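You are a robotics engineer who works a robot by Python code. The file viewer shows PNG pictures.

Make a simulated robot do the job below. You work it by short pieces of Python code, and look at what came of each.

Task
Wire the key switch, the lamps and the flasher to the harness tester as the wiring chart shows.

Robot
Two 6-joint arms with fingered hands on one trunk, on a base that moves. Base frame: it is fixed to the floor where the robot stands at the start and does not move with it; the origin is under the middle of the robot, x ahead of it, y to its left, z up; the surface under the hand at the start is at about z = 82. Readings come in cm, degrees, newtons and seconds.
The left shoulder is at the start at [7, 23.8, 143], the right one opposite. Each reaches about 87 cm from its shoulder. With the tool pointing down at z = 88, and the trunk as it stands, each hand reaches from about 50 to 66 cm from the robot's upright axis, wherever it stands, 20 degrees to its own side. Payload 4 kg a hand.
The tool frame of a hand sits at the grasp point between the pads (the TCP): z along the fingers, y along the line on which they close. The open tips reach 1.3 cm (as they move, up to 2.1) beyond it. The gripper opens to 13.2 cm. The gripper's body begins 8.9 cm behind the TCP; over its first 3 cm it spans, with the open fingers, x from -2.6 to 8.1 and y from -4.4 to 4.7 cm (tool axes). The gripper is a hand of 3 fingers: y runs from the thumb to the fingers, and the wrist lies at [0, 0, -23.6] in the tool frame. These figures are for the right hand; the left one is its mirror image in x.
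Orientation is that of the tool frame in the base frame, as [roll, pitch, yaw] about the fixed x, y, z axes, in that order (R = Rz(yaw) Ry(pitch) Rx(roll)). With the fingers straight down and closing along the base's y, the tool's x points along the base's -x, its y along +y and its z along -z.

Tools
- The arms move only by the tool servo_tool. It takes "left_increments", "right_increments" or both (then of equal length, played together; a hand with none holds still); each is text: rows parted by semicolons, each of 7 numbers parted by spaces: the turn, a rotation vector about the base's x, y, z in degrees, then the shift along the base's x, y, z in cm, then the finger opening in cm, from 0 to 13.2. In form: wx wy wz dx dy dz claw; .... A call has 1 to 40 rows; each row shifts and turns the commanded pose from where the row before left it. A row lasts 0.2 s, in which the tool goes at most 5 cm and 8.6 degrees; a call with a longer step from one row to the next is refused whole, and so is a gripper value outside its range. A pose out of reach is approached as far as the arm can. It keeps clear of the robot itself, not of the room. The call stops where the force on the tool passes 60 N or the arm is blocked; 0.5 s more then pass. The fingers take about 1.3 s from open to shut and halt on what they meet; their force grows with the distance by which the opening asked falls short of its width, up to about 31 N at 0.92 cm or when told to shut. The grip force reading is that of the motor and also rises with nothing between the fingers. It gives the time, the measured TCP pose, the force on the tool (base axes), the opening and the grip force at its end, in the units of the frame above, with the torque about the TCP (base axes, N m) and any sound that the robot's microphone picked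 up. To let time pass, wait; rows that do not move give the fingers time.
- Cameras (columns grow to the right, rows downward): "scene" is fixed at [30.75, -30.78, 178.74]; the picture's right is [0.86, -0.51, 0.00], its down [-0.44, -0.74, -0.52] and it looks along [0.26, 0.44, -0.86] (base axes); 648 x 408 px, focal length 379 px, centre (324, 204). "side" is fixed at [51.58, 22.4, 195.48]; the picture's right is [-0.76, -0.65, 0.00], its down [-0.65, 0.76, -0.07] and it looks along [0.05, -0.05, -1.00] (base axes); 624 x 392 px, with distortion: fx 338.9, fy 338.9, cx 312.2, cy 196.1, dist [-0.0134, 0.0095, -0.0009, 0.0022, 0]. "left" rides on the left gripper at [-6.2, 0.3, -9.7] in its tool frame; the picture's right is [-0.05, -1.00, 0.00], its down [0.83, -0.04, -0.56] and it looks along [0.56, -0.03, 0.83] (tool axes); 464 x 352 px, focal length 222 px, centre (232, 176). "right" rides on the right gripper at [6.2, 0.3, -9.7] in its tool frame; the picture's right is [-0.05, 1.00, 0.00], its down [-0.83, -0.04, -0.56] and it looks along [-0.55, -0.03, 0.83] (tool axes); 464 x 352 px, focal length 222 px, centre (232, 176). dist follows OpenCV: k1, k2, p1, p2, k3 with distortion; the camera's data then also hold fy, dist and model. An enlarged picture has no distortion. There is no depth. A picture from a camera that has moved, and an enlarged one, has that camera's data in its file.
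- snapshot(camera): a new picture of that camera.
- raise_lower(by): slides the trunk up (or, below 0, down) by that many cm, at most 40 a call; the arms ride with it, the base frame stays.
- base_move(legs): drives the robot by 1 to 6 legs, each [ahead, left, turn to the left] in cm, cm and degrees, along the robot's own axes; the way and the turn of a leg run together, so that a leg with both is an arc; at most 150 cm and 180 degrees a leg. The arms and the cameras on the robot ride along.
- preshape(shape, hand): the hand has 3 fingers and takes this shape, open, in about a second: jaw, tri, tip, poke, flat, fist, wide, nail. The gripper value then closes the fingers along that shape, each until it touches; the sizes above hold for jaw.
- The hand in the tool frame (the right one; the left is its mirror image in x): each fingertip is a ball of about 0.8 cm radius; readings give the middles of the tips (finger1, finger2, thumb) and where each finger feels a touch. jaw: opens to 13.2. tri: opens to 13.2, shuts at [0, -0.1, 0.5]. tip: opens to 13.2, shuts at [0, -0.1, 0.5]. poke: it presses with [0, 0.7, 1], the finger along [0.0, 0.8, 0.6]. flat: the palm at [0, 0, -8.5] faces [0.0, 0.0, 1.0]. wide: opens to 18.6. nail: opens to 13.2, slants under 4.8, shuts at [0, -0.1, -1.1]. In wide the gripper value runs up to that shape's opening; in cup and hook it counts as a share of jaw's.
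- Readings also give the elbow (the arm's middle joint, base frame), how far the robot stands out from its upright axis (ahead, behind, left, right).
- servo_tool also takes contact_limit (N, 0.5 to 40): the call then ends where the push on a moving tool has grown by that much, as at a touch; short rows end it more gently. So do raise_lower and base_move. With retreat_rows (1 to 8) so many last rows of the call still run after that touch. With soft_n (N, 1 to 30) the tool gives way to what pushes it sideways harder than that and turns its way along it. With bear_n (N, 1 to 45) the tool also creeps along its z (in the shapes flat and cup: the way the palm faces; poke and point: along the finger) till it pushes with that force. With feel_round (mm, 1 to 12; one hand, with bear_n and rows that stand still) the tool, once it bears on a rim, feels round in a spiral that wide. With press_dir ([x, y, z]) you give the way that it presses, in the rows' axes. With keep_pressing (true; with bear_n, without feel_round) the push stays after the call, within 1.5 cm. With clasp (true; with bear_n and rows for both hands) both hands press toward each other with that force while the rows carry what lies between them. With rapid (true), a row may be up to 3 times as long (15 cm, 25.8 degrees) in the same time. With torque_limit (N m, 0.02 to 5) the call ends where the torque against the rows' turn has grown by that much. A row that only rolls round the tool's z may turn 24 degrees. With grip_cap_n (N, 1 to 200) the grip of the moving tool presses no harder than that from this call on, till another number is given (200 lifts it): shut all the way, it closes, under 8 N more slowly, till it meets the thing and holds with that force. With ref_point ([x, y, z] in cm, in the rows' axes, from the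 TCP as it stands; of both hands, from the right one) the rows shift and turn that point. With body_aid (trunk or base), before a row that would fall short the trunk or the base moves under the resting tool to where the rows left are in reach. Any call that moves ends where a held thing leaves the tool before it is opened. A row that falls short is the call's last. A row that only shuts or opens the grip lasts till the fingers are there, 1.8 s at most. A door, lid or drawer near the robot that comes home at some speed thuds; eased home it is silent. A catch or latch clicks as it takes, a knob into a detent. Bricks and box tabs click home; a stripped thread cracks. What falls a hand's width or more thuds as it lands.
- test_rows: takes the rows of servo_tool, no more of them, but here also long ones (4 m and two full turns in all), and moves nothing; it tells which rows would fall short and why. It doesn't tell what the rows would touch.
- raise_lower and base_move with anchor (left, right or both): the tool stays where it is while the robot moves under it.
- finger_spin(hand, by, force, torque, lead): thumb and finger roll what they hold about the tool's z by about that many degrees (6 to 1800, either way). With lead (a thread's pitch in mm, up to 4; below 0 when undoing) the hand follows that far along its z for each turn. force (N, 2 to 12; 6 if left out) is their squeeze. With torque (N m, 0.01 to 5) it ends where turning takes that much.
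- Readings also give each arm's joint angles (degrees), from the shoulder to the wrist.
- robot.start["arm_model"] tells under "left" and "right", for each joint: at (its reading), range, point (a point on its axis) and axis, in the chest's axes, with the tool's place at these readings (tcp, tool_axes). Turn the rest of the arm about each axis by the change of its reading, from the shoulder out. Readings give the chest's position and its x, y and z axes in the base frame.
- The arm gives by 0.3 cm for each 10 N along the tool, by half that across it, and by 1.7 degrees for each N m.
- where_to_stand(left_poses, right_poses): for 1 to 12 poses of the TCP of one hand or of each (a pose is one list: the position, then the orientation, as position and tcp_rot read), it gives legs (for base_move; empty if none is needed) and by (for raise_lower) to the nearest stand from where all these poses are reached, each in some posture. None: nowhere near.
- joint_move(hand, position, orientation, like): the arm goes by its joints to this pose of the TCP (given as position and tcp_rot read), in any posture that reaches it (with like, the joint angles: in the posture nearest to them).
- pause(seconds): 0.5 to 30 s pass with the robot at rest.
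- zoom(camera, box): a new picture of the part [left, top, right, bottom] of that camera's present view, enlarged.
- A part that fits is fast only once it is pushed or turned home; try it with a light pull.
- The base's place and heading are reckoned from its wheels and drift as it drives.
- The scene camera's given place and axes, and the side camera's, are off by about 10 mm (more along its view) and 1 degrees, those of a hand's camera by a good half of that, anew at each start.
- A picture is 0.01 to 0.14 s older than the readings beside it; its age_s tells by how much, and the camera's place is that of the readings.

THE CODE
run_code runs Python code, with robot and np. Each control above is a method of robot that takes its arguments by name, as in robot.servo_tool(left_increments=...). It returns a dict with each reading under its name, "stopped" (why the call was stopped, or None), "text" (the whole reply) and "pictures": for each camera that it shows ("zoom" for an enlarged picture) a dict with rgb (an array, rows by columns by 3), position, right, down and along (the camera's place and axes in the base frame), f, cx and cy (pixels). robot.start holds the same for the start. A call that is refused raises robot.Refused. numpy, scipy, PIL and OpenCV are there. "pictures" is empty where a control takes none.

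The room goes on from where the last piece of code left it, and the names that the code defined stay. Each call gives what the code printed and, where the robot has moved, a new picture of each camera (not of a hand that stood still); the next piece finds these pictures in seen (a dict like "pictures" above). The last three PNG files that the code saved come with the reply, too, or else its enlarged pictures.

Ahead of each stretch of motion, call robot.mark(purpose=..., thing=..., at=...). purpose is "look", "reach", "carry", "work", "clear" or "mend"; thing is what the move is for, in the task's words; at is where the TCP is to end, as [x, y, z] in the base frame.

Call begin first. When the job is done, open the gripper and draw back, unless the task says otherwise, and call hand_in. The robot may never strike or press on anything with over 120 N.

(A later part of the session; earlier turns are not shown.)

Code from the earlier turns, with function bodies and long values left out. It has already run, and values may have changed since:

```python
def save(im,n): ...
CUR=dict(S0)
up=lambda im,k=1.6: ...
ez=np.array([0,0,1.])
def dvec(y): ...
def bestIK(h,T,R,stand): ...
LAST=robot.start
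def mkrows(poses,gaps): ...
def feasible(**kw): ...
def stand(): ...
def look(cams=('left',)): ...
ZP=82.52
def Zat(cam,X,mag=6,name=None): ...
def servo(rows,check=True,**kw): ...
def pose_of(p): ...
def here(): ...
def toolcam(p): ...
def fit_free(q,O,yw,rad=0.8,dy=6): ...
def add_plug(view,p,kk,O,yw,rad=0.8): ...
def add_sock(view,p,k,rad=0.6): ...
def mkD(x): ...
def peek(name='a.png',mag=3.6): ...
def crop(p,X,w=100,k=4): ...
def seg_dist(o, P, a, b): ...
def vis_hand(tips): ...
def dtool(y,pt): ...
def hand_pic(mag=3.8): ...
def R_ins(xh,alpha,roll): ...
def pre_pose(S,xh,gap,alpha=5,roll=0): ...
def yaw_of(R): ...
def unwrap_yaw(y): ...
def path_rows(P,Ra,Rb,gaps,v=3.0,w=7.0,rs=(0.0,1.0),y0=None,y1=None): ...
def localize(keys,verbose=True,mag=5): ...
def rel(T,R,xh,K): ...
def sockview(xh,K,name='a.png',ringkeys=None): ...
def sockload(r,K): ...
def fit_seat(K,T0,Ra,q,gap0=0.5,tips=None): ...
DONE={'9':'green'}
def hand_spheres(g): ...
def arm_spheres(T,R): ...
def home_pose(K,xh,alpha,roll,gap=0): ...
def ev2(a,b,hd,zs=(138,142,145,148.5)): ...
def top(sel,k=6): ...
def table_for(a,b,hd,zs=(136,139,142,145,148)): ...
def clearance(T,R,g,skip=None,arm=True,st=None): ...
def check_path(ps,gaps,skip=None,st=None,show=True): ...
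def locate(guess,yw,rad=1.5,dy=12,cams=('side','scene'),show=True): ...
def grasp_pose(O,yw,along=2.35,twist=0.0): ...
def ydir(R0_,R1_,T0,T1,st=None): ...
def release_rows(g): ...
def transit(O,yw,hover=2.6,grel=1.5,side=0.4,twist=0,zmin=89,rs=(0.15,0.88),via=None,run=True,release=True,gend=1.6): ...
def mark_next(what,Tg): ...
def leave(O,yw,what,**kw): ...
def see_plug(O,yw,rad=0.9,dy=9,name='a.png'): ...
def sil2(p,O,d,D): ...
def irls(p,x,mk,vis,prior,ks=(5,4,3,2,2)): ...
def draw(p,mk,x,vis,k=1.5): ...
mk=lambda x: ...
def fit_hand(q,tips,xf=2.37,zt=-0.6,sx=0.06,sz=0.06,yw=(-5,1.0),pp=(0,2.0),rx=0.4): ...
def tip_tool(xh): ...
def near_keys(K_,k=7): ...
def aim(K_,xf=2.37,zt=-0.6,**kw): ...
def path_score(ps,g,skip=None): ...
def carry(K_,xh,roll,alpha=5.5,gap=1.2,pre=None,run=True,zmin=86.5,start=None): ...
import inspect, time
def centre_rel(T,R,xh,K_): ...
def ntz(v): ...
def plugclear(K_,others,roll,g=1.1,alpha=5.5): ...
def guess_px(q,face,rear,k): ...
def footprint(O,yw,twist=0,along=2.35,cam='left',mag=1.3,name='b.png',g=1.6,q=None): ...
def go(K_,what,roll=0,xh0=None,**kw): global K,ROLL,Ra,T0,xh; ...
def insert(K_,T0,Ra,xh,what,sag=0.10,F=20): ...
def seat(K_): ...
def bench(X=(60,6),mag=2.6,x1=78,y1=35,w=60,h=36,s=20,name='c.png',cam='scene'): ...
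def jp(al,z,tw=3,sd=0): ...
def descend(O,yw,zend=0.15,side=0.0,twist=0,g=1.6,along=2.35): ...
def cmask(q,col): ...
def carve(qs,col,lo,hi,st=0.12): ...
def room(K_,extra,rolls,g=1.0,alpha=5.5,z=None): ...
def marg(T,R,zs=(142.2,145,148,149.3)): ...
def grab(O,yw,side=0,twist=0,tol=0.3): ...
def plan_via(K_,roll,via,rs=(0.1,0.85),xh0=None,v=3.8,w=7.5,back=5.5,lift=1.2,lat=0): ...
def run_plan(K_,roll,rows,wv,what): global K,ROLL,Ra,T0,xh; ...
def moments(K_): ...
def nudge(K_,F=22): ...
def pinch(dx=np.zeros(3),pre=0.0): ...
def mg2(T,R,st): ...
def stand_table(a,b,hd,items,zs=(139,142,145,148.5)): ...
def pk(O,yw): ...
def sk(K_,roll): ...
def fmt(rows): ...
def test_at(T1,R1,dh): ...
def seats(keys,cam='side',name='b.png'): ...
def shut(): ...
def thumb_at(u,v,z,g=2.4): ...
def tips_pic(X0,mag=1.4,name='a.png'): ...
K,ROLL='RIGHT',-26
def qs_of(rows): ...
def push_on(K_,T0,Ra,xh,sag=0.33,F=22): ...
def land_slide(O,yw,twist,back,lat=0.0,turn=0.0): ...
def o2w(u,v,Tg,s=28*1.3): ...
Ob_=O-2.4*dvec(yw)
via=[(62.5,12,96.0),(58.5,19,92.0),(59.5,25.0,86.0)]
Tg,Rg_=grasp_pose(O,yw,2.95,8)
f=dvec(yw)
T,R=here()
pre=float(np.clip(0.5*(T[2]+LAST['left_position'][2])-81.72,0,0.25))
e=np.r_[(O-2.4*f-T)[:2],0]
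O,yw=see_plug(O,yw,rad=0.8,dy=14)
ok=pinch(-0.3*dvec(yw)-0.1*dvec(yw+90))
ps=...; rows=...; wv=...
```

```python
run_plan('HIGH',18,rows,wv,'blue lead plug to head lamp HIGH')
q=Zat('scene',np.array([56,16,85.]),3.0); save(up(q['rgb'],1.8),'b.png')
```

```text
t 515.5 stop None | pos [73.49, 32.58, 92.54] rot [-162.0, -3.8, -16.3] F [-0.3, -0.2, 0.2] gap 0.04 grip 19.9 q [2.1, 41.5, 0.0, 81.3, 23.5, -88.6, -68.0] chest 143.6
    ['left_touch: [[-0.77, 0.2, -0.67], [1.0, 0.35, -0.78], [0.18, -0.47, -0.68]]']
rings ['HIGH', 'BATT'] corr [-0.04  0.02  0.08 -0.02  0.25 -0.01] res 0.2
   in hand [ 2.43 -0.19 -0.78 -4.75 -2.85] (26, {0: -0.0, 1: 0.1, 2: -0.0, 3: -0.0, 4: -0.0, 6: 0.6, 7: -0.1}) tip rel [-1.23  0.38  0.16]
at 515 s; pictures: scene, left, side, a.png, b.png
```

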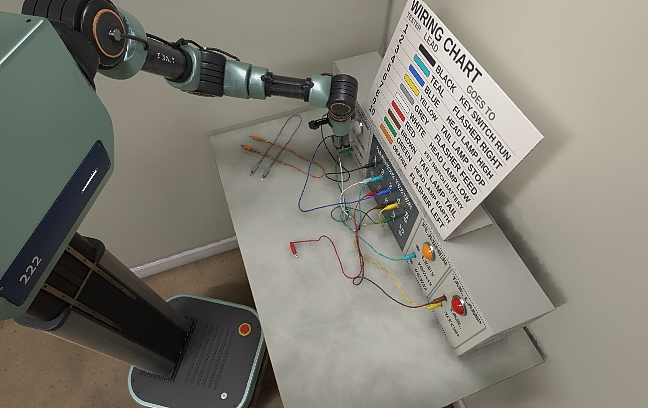

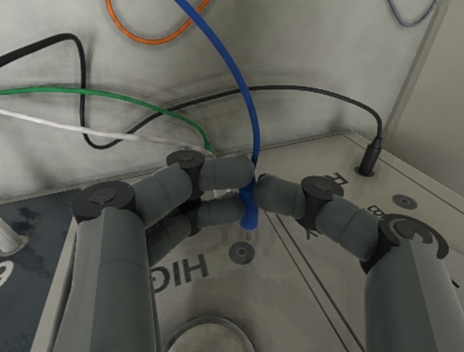

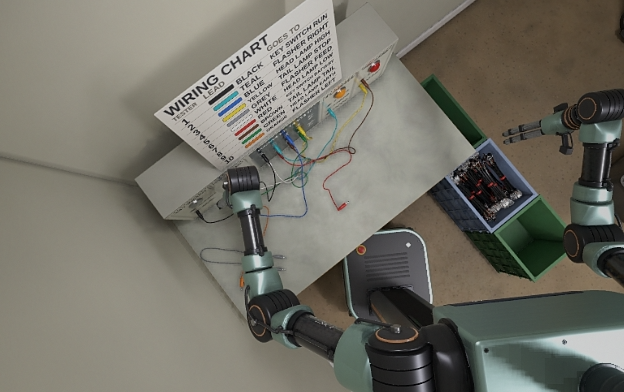

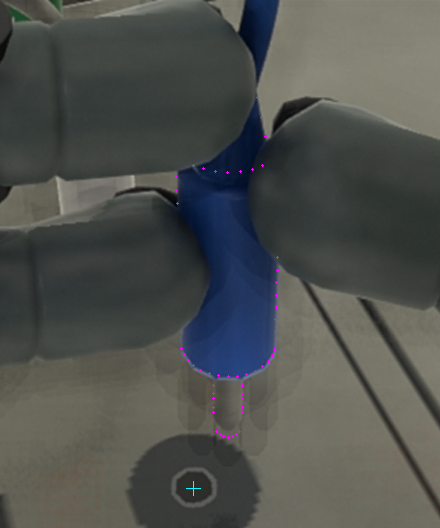

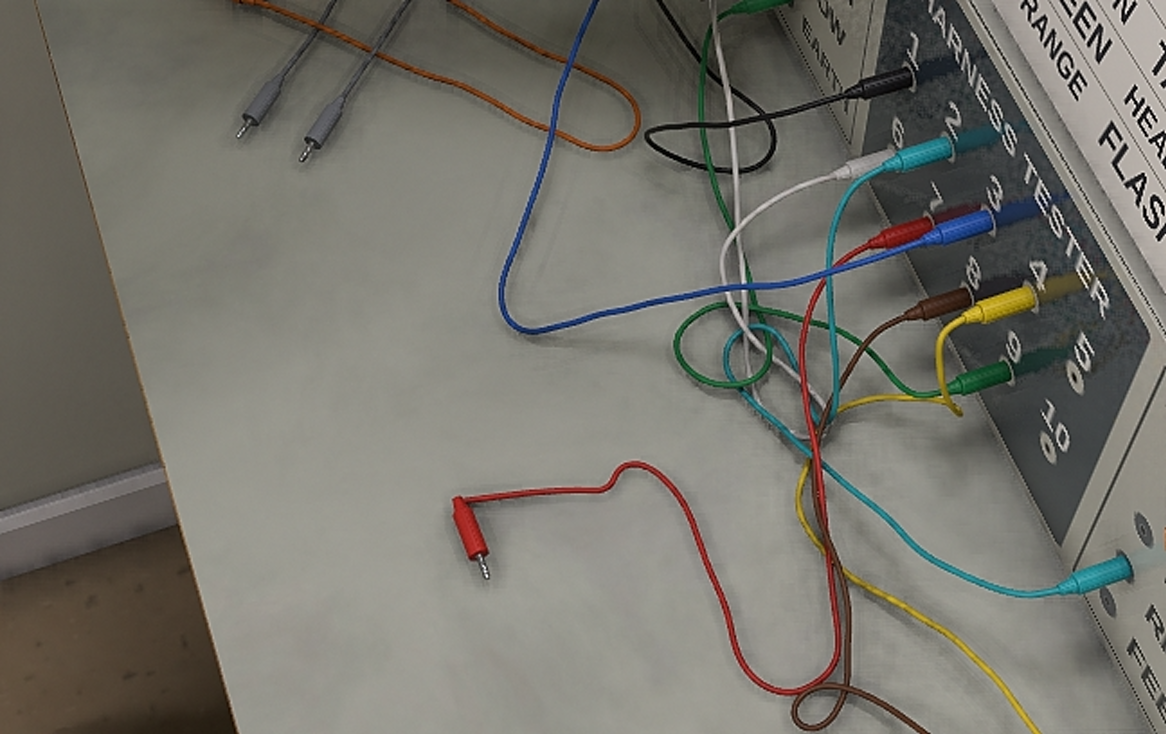

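```python
T0,Ra,xh=aim('HIGH',xf=2.48,zt=-0.64)
ok=insert(K,T0,Ra,xh,'blue lead plug into head lamp HIGH',sag=0.33,F=22); print(ok)
```

```text
rings ['HIGH', 'BATT'] corr [-0.04  0.02  0.08 -0.02  0.25 -0.01] res 0.2
   in hand [ 2.51 -0.21 -0.67 -4.89 -0.1 ] (27, {0: 0.1, 1: -0.3, 2: -0.0, 3: -0.2, 4: -0.0, 6: -0.6, 7: -0.6}) tip rel [-1.13  0.44  0.01]
   tip [-1.13  0.44  0.01] centre [-5.03  0.53 -0.35] lateral after entry [ 0.   -0.09  0.69]
t 516.7 stop None | pos [74.79, 31.87, 92.51] rot [-162.0, -3.7, -16.3] F [-1.8, 1.5, -1.3] gap 0.02 grip 27.9 q [6.1, 39.8, 0.0, 77.5, 21.4, -88.7, -70.3] chest 143.6
    ['left_touch: [[-0.82, 0.19, -0.73], [0.97, 0.44, -0.77], [0.2, -0.46, -0.69]]']
   load n,t,z [-2.   1.2 -1.3]  moment at socket n,t,z [ 0.02 -0.05 -0.02]
   depth 0.28 moved t,z -0.47 -0.03
t 518.3 stop None | pos [75.81, 31.79, 92.92] rot [-162.0, -3.0, -15.9] F [-17.9, 4.3, -2.8] gap 0.0 grip 27.6 q [9.9, 38.6, 0.0, 73.1, 19.9, -89.0, -72.8] chest 143.62
    ['left_touch: [[-0.78, 0.29, -0.68], [1.29, 0.41, -0.68], [0.21, -0.6, -0.72]]', 'heard: snap']
   load n,t,z [-18.4   1.   -2.8]  moment at socket n,t,z [ 0.02 -0.01  0.  ]
   depth 1.3 moved t,z -0.36 0.38
True
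at 518 s; pictures: scene, left, side, a.png
```

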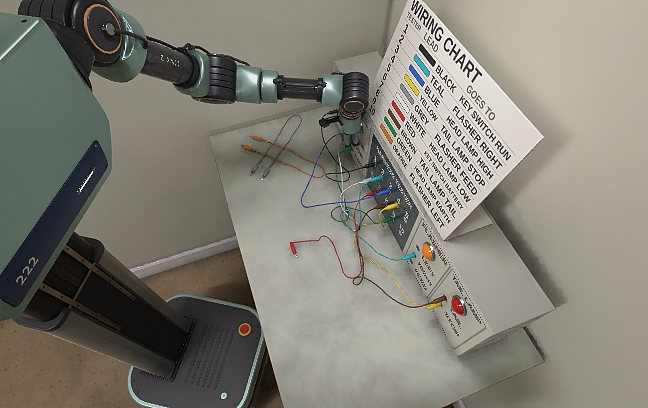

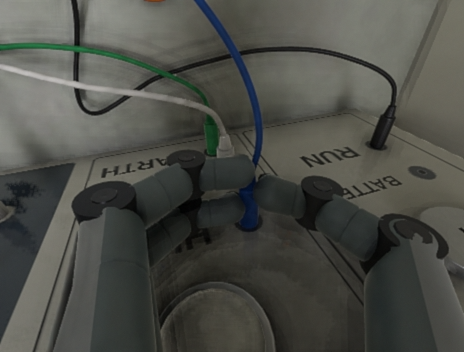

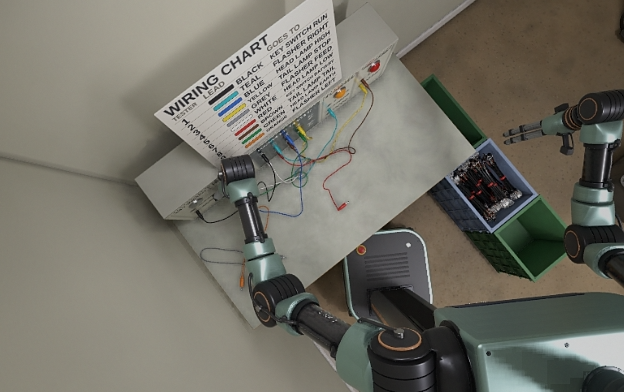

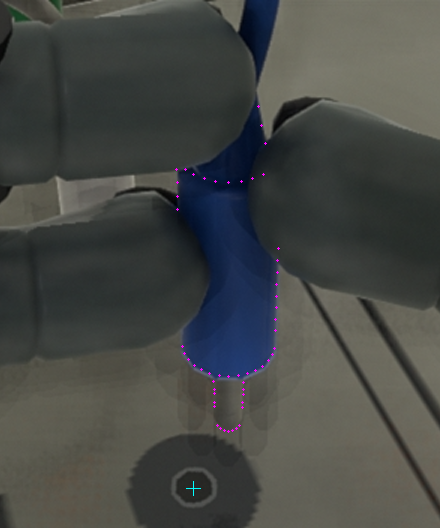

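```python
DONE['HIGH']='blue'
look(('scene','side'))
q1=Zat('side',np.array([61,3,84.]),6); save(up(q1['rgb'],2.1),'a.png'); q2=Zat('scene',np.array([61,3,84.]),6); save(up(q2['rgb'],2.0),'b.png')
```

```text
at 518 s; pictures: a.png, b.png
```

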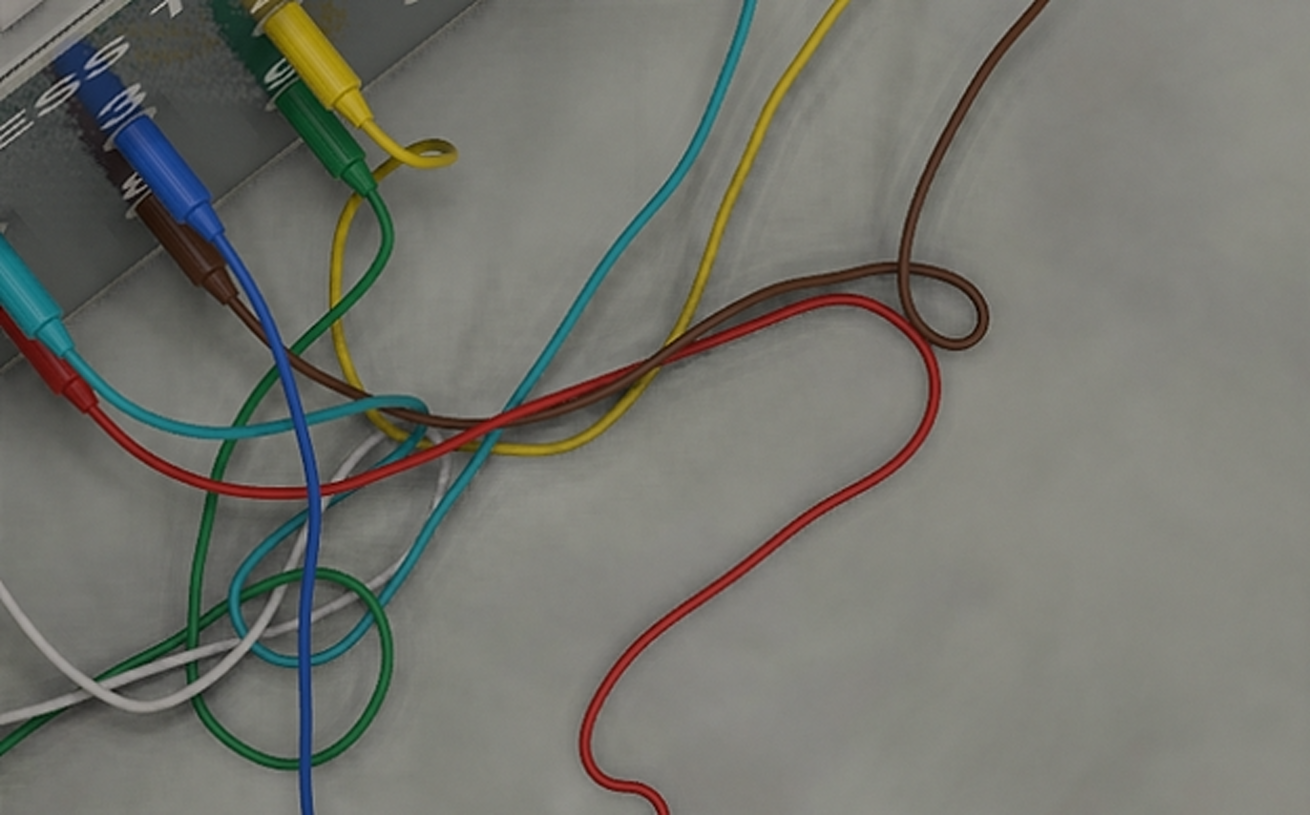

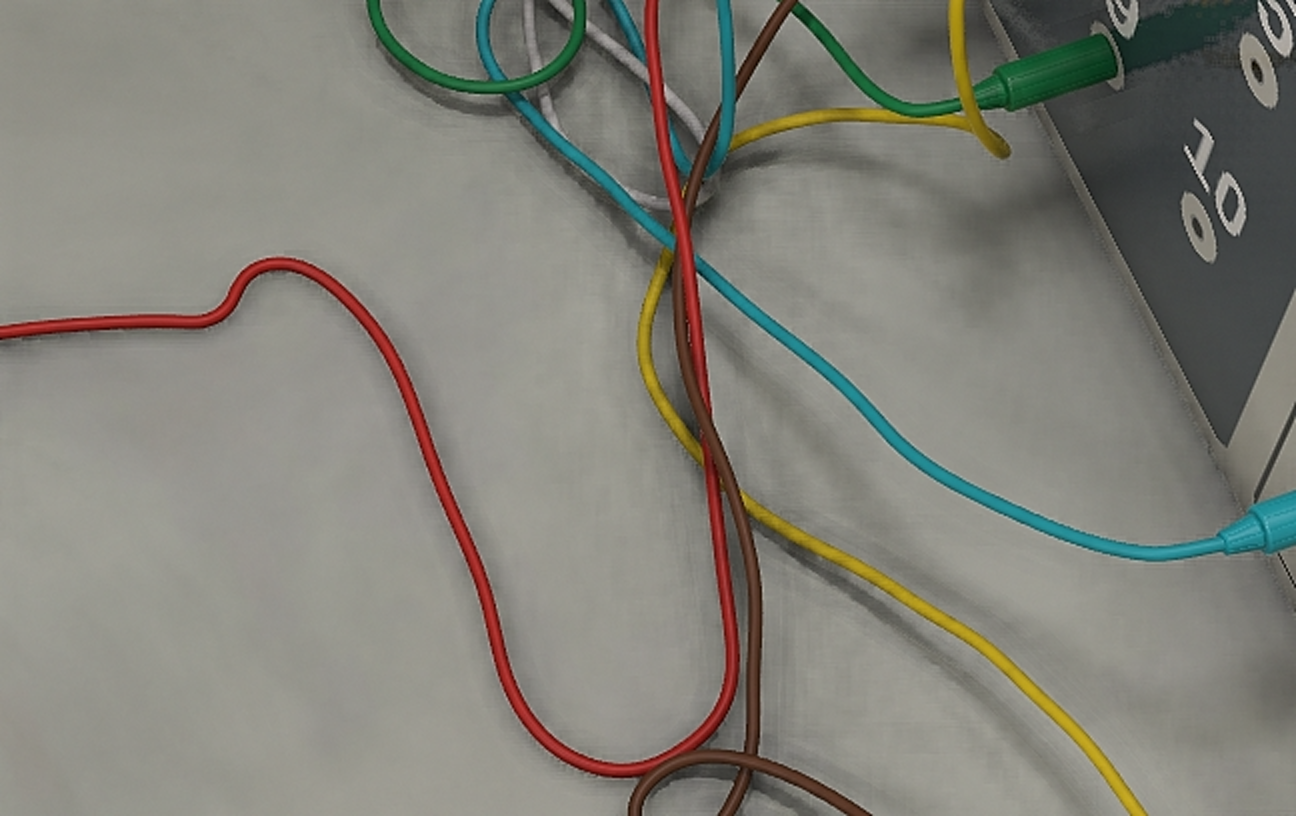

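```python
O,yw=locate(np.array([46.0,10.2,ZP]),-105,rad=1.6,dy=14)
q1=Zat('side',O,6); ims=[footprint(O,yw,tw,al,q=q1,name=None) for tw,al in ((0,2.35),(-8,2.35),(0,1.9))]; save(np.hstack(ims),'c.png')
for tw in (0,-8):
    s=bestIK('left',*grasp_pose(O,yw,twist=tw),stand()); print(tw,s[0].round(0),s[2])
via=[(64,30,94.5),(55,21.5,91.0),(48,14,86.5)]
rows,Tg=transit(O,yw,hover=2.2,grel=1.3,side=0,twist=-6,via=via,run=False,rs=(0.15,0.92)); print(feasible(left_increments=fmt(rows))); qs_of(rows)
```

```text
locate side [46.77 10.52 82.49] -98.8 7.0 0.15
   locate scene [46.78 10.51 82.49] -98.8 7.1 0.13
0 [ -11.    3.    0.   95.    3.  -84. -146.] 25.636389586315005
-8 [ -11.    3.    0.   95.    3.  -84. -154.] 17.927869104543703
   path 17 rows {'panel': 1.2, 'chart': 1.9, 'wall': 5.6, 'table': 2.2, 'lamp': 1.4, 'plugs': 3.3, 'ik': 20.2, 'jump': 10}
(True, 'every row is in reach\nleft fingertips at the last pose, as now bent (base frame): [[46.8, 14.1, 85.1], [45.9, 11.8, 85.0], [48.1, 12.5, 85.2]]')
[75.4 31.8 93. ] [ 10.  39.   0.  73.  20. -89. -73.]
[75.1 31.9 93. ] [  9.  39.   0.  74.  20. -89. -72.]
[75.1 31.9 93. ] [  9.  39.   0.  74.  20. -89. -72.]
[74.4 32.  93.1] [  7.  39.   0.  76.  21. -90. -71.]
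[72.4 32.4 93.8] [  3.  42.   0.  83.  24. -91. -68.]
[69.2 32.5 94.8] [ -5.  45.   0.  92.  28. -93. -62.]
[65.9 31.5 94.7] [-11.  47.   0. 101.  30. -91. -62.]
[63.3 30.3 94.5] [-16.  47.   0. 106.  30. -89. -65.]
[61.4 29.1 94.2] [-19.  47.   0. 110.  30. -88. -70.]
[59.7 27.7 93.7] [-20.  45.   0. 112.  29. -87. -77.]
[58.3 26.2 93.1] [-20.  41.   0. 113.  28. -86. -85.]
[56.9 24.7 92.4] [-20.  38.   0. 113.  26. -87. -94.]
[55.5 23.1 91.7] [ -20.   33.    0.  113.   24.  -87. -103.]
[54.1 21.7 91. ] [ -19.   29.    0.  113.   22.  -88. -112.]
[52.5 20.1 90.3] [ -18.   24.    0.  113.   20.  -90. -122.]
[50.8 18.3 89.4] [ -17.   18.    0.  112.   16.  -92. -132.]
[48.9 16.2 88.3] [ -16.   12.    0.  110.   11.  -93. -142.]
[47.  14.  86.3] [ -14.    5.    0.  106.    5.  -92. -151.]
[46.4 13.2 84.5] [ -14.    3.    0.  102.    2.  -88. -152.]
[46.2 13.  83.8] [ -14.    2.    0.  101.    2.  -87. -152.]
at 518 s; pictures: scene, side, l.png, c.png
```

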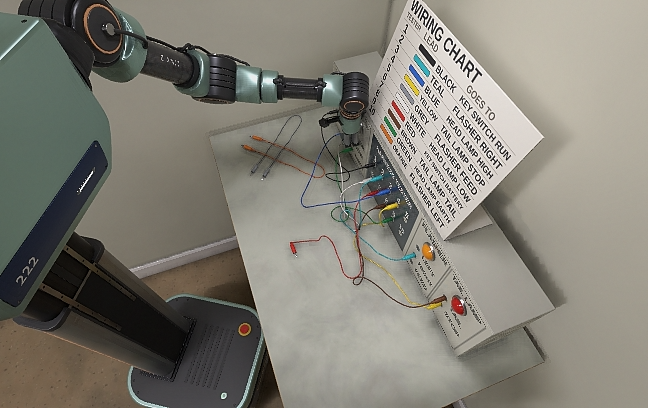

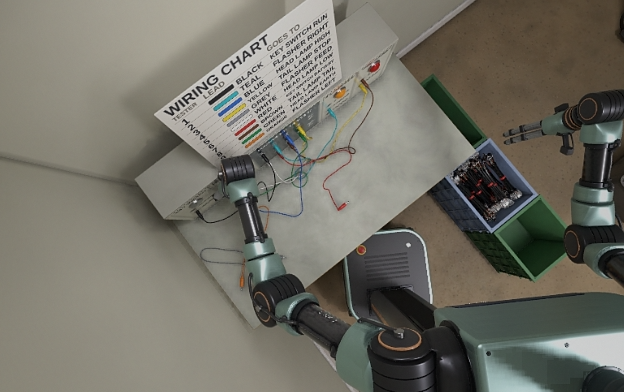

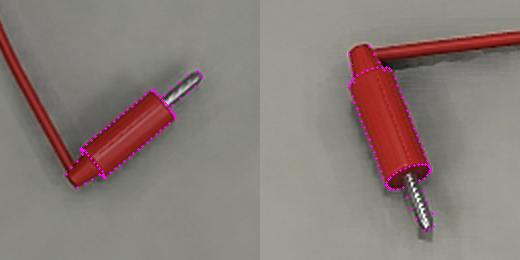

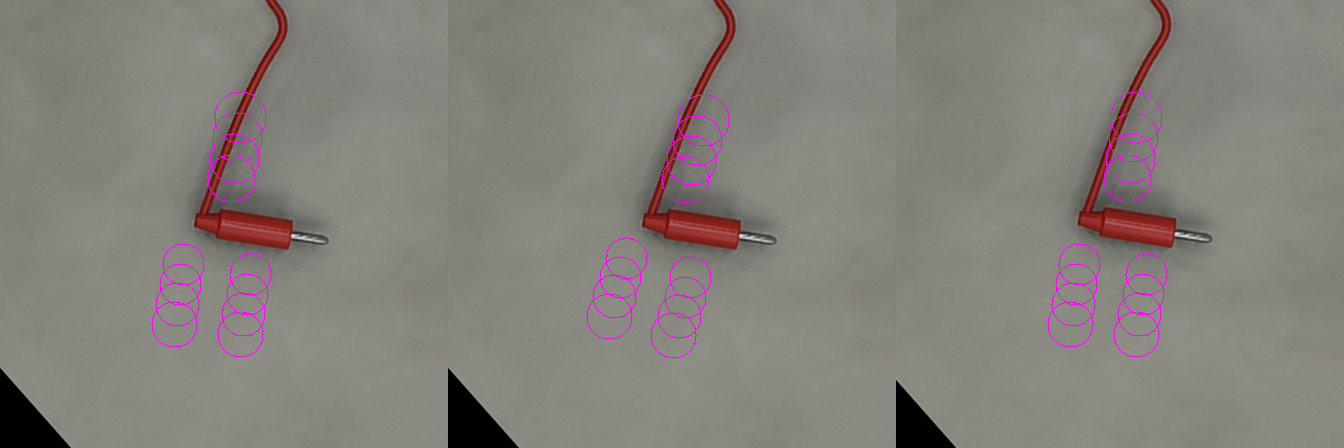

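```python
O=O+[0.05,-0.15,0]
leave(O,yw,'red lead plug',hover=2.2,grel=1.3,side=0,twist=-12,via=via,rs=(0.15,0.92))
time.sleep(0.5); O,yw=see_plug(O,yw,rad=0.9,dy=9); footprint(O,yw,-12,2.2)
```

```text
path 18 rows {'panel': 1.2, 'chart': 1.9, 'wall': 5.5, 'table': 2.2, 'lamp': 1.4, 'plugs': 3.3, 'ik': 14.1, 'jump': 10}
   path 18 rows {'panel': 1.2, 'chart': 1.9, 'wall': 5.5, 'table': 2.2, 'lamp': 1.4, 'plugs': 3.3, 'ik': 14.1, 'jump': 10}
t 522.9 stop None | pos [47.16, 12.66, 83.83] rot [-180.0, -0.7, -111.1] F [0.7, -0.6, -1.2] gap 1.46 grip 0.0 q [-13.2, 2.7, 0.0, 101.0, 3.3, -87.4, -157.9] chest 143.58
   seen [46.88 10.25 82.49] -99.6 6.1 0.55 in tool [ 2.27 -0.36  1.44] TCP z cam/read 83.9 83.83
at 523 s; pictures: scene, left, side, a.png, b.png
```

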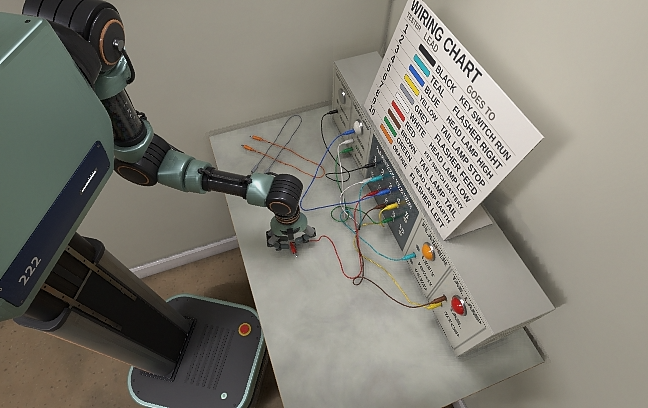

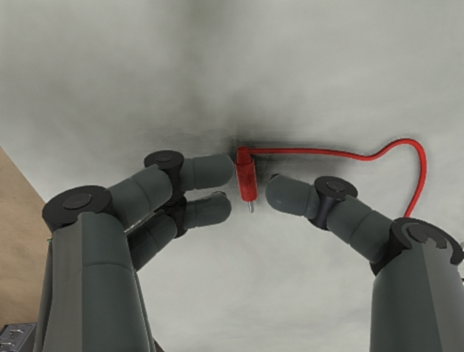

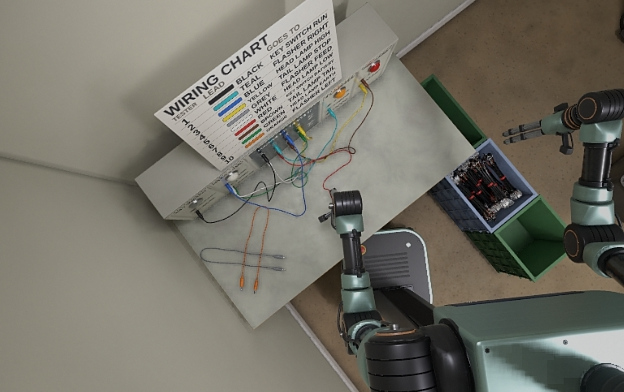

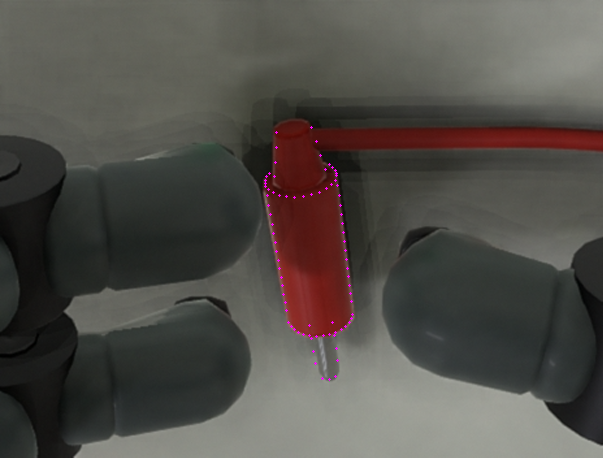

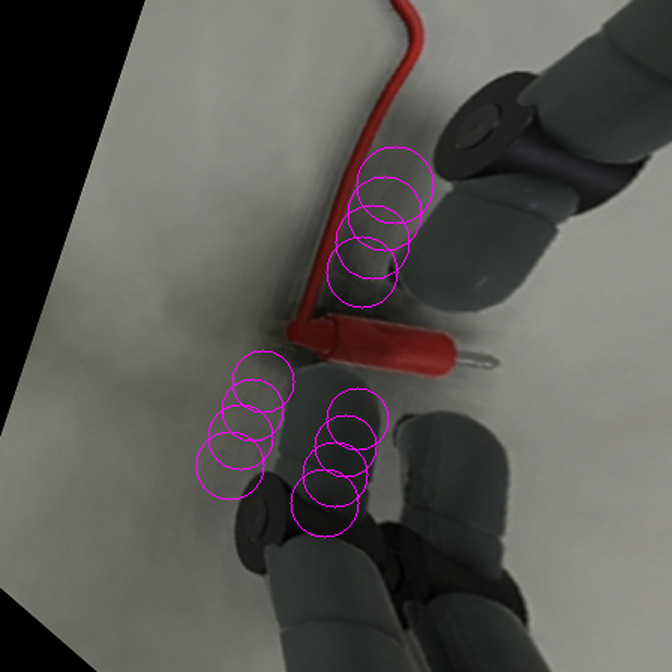

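```python
rows,Tg=descend(O,yw,twist=-12,along=2.25); r=servo(rows)
O,yw=see_plug(O,yw,rad=0.8,dy=12); T,R=pose_of(CUR['left']); c=R.T@(O-2.3*dvec(yw)-T); print(c)
ok=False
if abs(c[0])<0.3 and abs(c[1])<0.45 and r['left_force'][2]<3.5: ok=pinch(R[:,0]*c[0] if abs(c[0])>0.08 else np.zeros(3))
print(ok)
```

```text
t 524.2 stop None | pos [47.15, 12.46, 81.84] rot [-179.9, -0.2, -111.5] F [0.2, 0.0, -0.2] gap 1.46 grip 0.1 q [-12.5, 1.9, 0.0, 96.8, 2.0, -84.0, -158.7] chest 143.58
   seen [46.83 10.37 82.49] -99.1 6.2 0.69 in tool [ 2.1  -0.4  -0.67] TCP z cam/read 81.81 81.84
[-0.14  0.09 -0.68]
t 525.3 stop None | pos [47.17, 12.75, 81.65] rot [-179.9, -0.2, -111.5] F [0.1, 1.0, 3.3] gap 1.59 grip 0.0 q [-12.6, 2.0, 0.0, 96.5, 2.1, -83.6, -158.7] chest 143.58
    ['left_touch: [[-1.22, 1.47, -0.33], [1.11, 1.54, -0.35], [-0.01, -1.75, -0.28]]']
t 527.5 stop None | pos [47.03, 12.61, 83.94] rot [-179.9, -0.2, -111.5] F [0.0, 0.5, 0.2] gap 0.28 grip 27.6 q [-13.3, 2.2, 0.0, 101.4, 2.3, -87.8, -158.4] chest 143.58
    ['left_touch: [[-0.93, 0.2, -0.76], [1.03, 0.36, -0.95], [0.24, -0.48, -0.82]]']
   tips [[-1.19, 0.76, -1.22], [1.16, 0.94, -1.11], [-0.02, -1.04, -1.19]]
True
at 527 s; pictures: scene, left, side, a.png
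```

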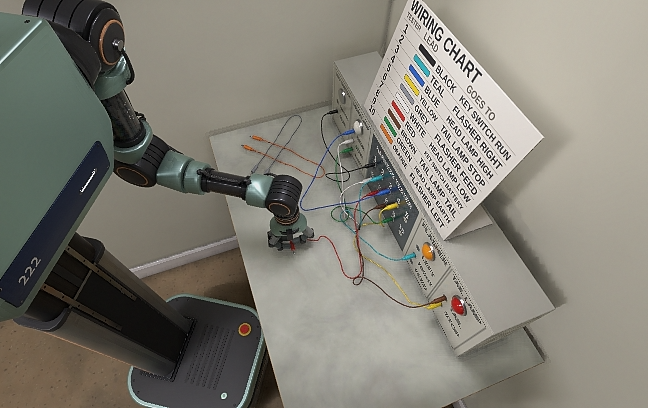

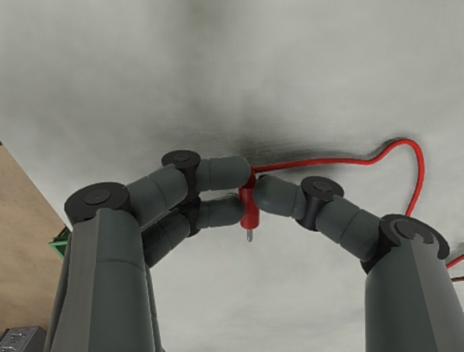

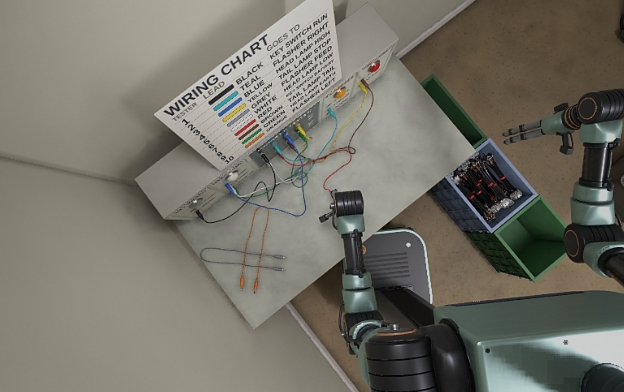

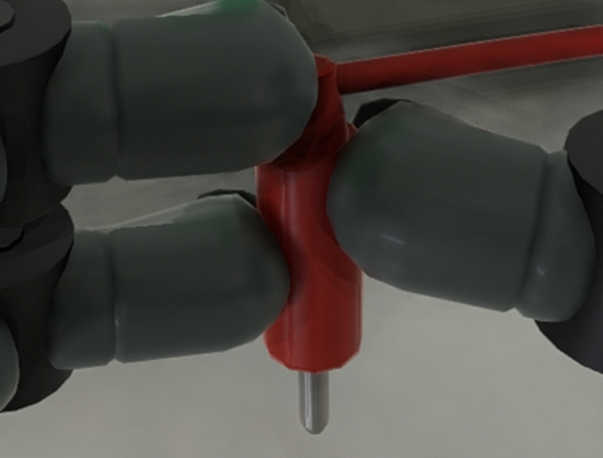

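```python
room('BATT',[],(8,14,20,25),g=0.8)
for roll,via,back,lift,lat in ((20,[(48.5,14.5,88.5),(53,19,91.5),(59.5,26.5,93),(66,35.5,94.3)],4.0,0.9,-2.0),(24,[(48.5,14.5,88.5),(53,19,91.5),(59.5,26.5,93),(66,35.5,94.3)],3.5,0.7,-2.0)):
    rows,ps,wv=plan_via('BATT',roll,via,rs=(0.05,0.6),v=3.2,back=back,lift=lift,lat=lat)
    print(feasible(left_increments=fmt(rows))[0])
qs_of(rows)
```

```text
BATT [] roll 8 {'panel': 0.54, 'chart': 1.2, 'table': 10.92, 'lamp': 0.57, 'plugs': 3.07} [24, 29, 31]
BATT [] roll 14 {'panel': 0.54, 'chart': 1.19, 'table': 10.65, 'lamp': 0.61, 'plugs': 2.95} [27, 31, 33]
BATT [] roll 20 {'panel': 0.54, 'chart': 1.16, 'table': 10.29, 'lamp': 0.73, 'plugs': 2.84} [30, 34, 35]
BATT [] roll 25 {'panel': 0.54, 'chart': 1.63, 'table': 10.0, 'lamp': 0.88, 'plugs': 2.74} [33, 36, 35]
   path 23 rows {'panel': 3.1, 'chart': 4.2, 'wall': 2.0, 'table': 2.9, 'lamp': 3.2, 'plugs': 2.6, 'ik': 13.6, 'jump': 9}
True
   path 23 rows {'panel': 3.1, 'chart': 4.2, 'wall': 3.6, 'table': 2.9, 'lamp': 3.2, 'plugs': 2.5, 'ik': 13.6, 'jump': 9}
True
[47.2 12.8 84.5] [ -13.    3.    0.  102.    3.  -89. -158.]
[47.5 13.3 86.2] [ -13.    4.    0.  105.    4.  -92. -158.]
[48.5 14.5 88.5] [ -15.    8.    0.  110.    7.  -93. -150.]
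[49.7 15.8 89.8] [ -16.   12.    0.  113.    9.  -93. -141.]
[51.  17.1 90.6] [ -17.   16.    0.  115.   12.  -93. -132.]
[52.3 18.3 91.2] [ -18.   19.    0.  116.   13.  -92. -123.]
[53.4 19.5 91.6] [ -18.   21.    0.  116.   13.  -91. -115.]
[54.5 20.6 92. ] [ -19.   24.    0.  116.   12.  -91. -107.]
[55.5 21.8 92.2] [ -19.   25.    0.  116.   12.  -91. -100.]
[56.6 23.  92.4] [-18.  27.   0. 115.  11. -92. -92.]
[57.6 24.2 92.6] [-17.  28.   0. 114.  10. -93. -85.]
[58.7 25.5 92.8] [-16.  29.   0. 112.  10. -95. -79.]
[59.9 27.  93.1] [-15.  31.   0. 110.  10. -96. -72.]
[61.1 28.6 93.4] [-13.  33.   0. 108.  11. -98. -66.]
[62.6 30.6 93.8] [ -12.   36.    0.  105.   13. -100.  -60.]
[64.3 33.1 94.2] [-12.  41.   0. 102.  18. -98. -57.]
[66.1 35.7 94.3] [-13.  47.   0.  99.  23. -94. -56.]
[67.8 38.3 94.2] [-15.  51.   0.  96.  28. -89. -56.]
[69.5 40.9 93.8] [-16.  55.   0.  92.  31. -85. -58.]
[71.4 43.3 93.3] [-15.  56.   0.  86.  33. -81. -61.]
[73.5 45.5 92.7] [-12.  56.   0.  79.  34. -77. -66.]
[75.3 45.6 92.5] [ -7.  54.   0.  74.  31. -77. -71.]
[76.  45.5 92.4] [ -5.  53.   0.  72.  30. -77. -72.]
at 527 s; pictures: scene, side
```

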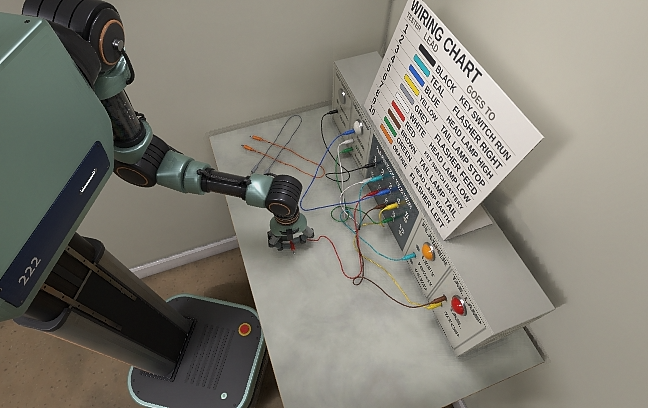

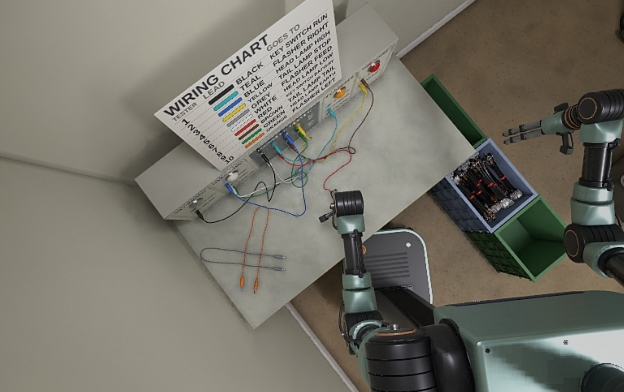

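```python
rows,ps,wv=plan_via('BATT',21,[(48.5,14.5,88.5),(53,19,91.5),(59.0,26.5,93.2),(65.5,35.5,94.5)],rs=(0.05,0.6),v=3.2,back=4.0,lift=0.8,lat=-2.0)
Y=np.array([p[0][1] for p in ps[1:]]); i=int(np.argmax(Y>34.5))+1; print(i,len(rows))
K,ROLL='BATT',21
robot.mark(purpose='carry',thing='red lead plug to key switch BATTERY',at=[round(float(v),1) for v in ps[-1][0]])
r=servo(rows[:i]); rest=rows[i:]
look(('scene','side'))
q=Zat('scene',np.array([62,12,86.]),2.6); save(up(q['rgb'],2),'b.png'); q=Zat('side',np.array([62,10,86.]),3.2); save(up(q['rgb'],2),'c.png')
```

```text
path 23 rows {'panel': 3.1, 'chart': 4.2, 'wall': 2.3, 'table': 2.9, 'lamp': 3.2, 'plugs': 2.6, 'ik': 13.6, 'jump': 9}
17 23
t 531.9 stop None | pos [65.97, 36.21, 94.58] rot [-158.6, -3.4, -17.1] F [-0.1, -0.1, -0.3] gap 0.26 grip 28.3 q [-17.6, 52.7, 0.0, 101.6, 31.1, -89.5, -52.6] chest 143.63
    ['left_touch: [[-0.87, 0.37, -0.73], [0.98, 0.41, -0.85], [0.13, -0.51, -0.74]]']
at 532 s; pictures: scene, left, side, b.png, c.png
```

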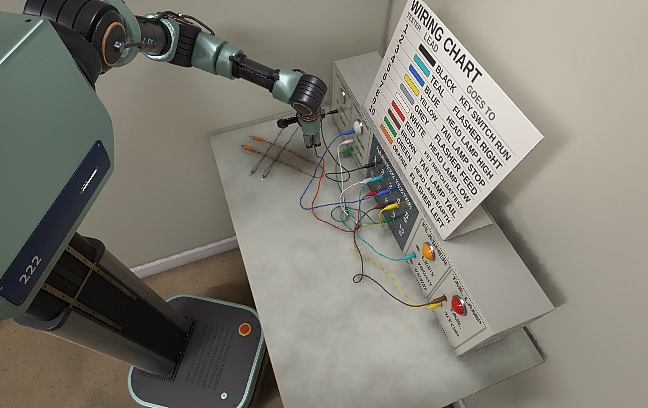

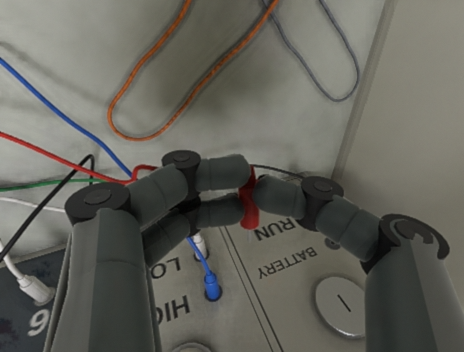

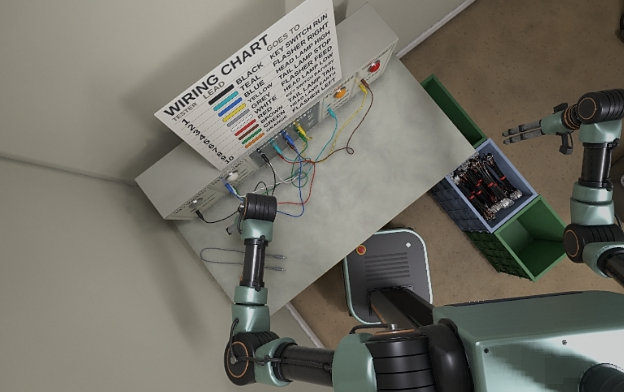

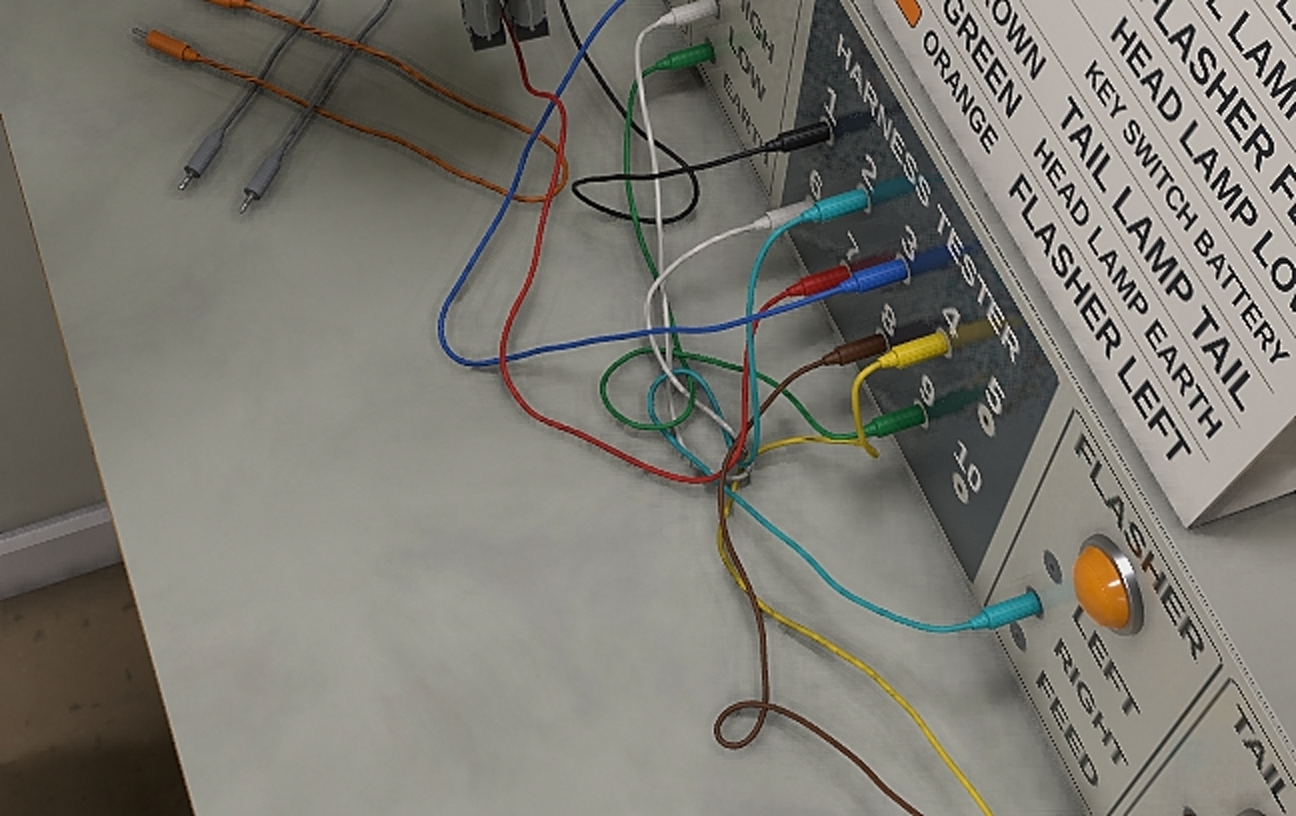

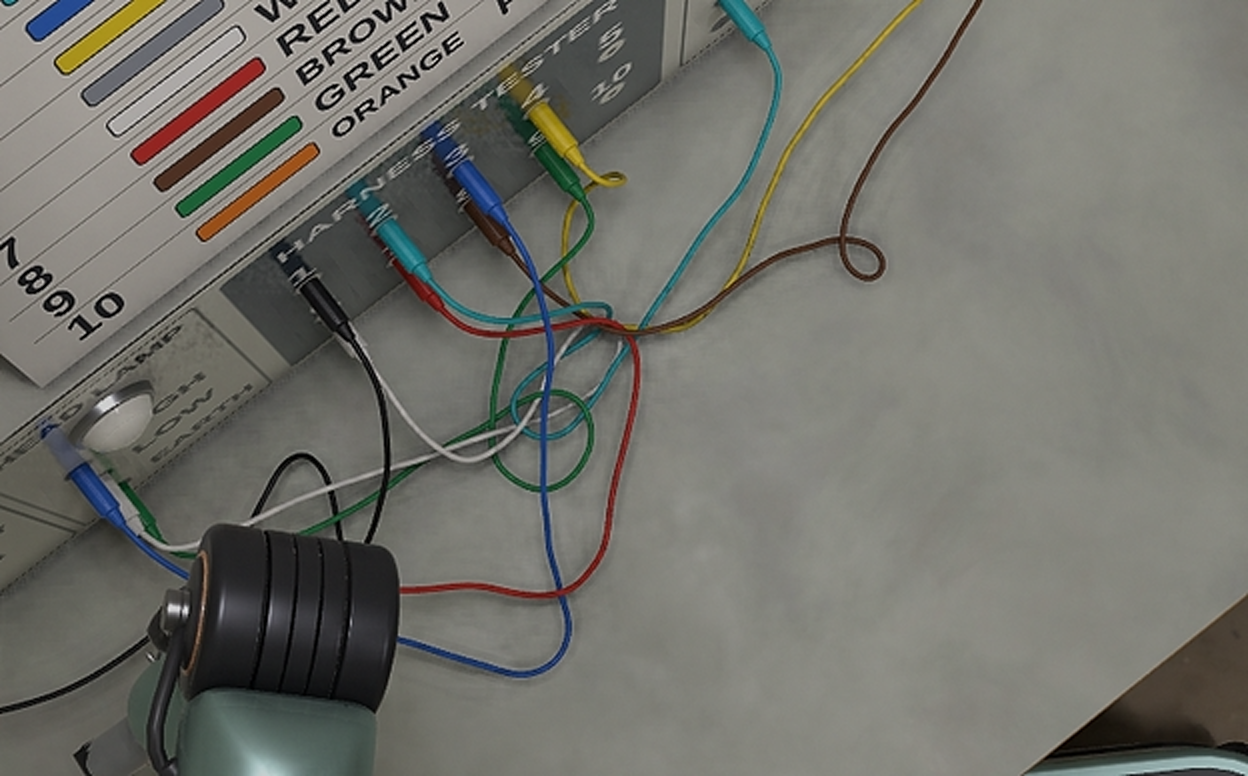

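```python
r=servo(rest,contact_limit=3.5); time.sleep(0.6)
if not r['stopped']: T0,Ra,xh=aim('BATT')
look(('scene','side'))
q=Zat('scene',np.array([66,16,86.]),2.6); save(up(q['rgb'],2),'b.png'); q=Zat('side',np.array([66,14,86.]),3.2); save(up(q['rgb'],2),'c.png')
```

```text
t 538.2 stop None | pos [75.98, 45.54, 92.67] rot [-158.7, -3.4, -17.1] F [0.7, -1.1, -0.3] gap 0.26 grip 28.3 q [-8.1, 56.0, 0.0, 73.4, 36.8, -75.0, -71.9] chest 143.63
    ['left_touch: [[-0.94, 0.28, -0.71], [0.93, 0.42, -0.9], [0.29, -0.46, -0.78]]']
rings ['BATT'] corr [ 0.02  0.04  0.03 -0.06  0.31 -0.16] res 0.2
   in hand [ 2.41 -0.23 -0.78 -5.2  -2.95] (28, {0: -0.0, 1: -0.0, 2: -0.0, 3: -0.1, 4: 0.4, 6: 1.2, 7: -0.4}) tip rel [-1.08  0.44  0.29]
at 538 s; pictures: scene, left, side, a.png, b.png, c.png
```

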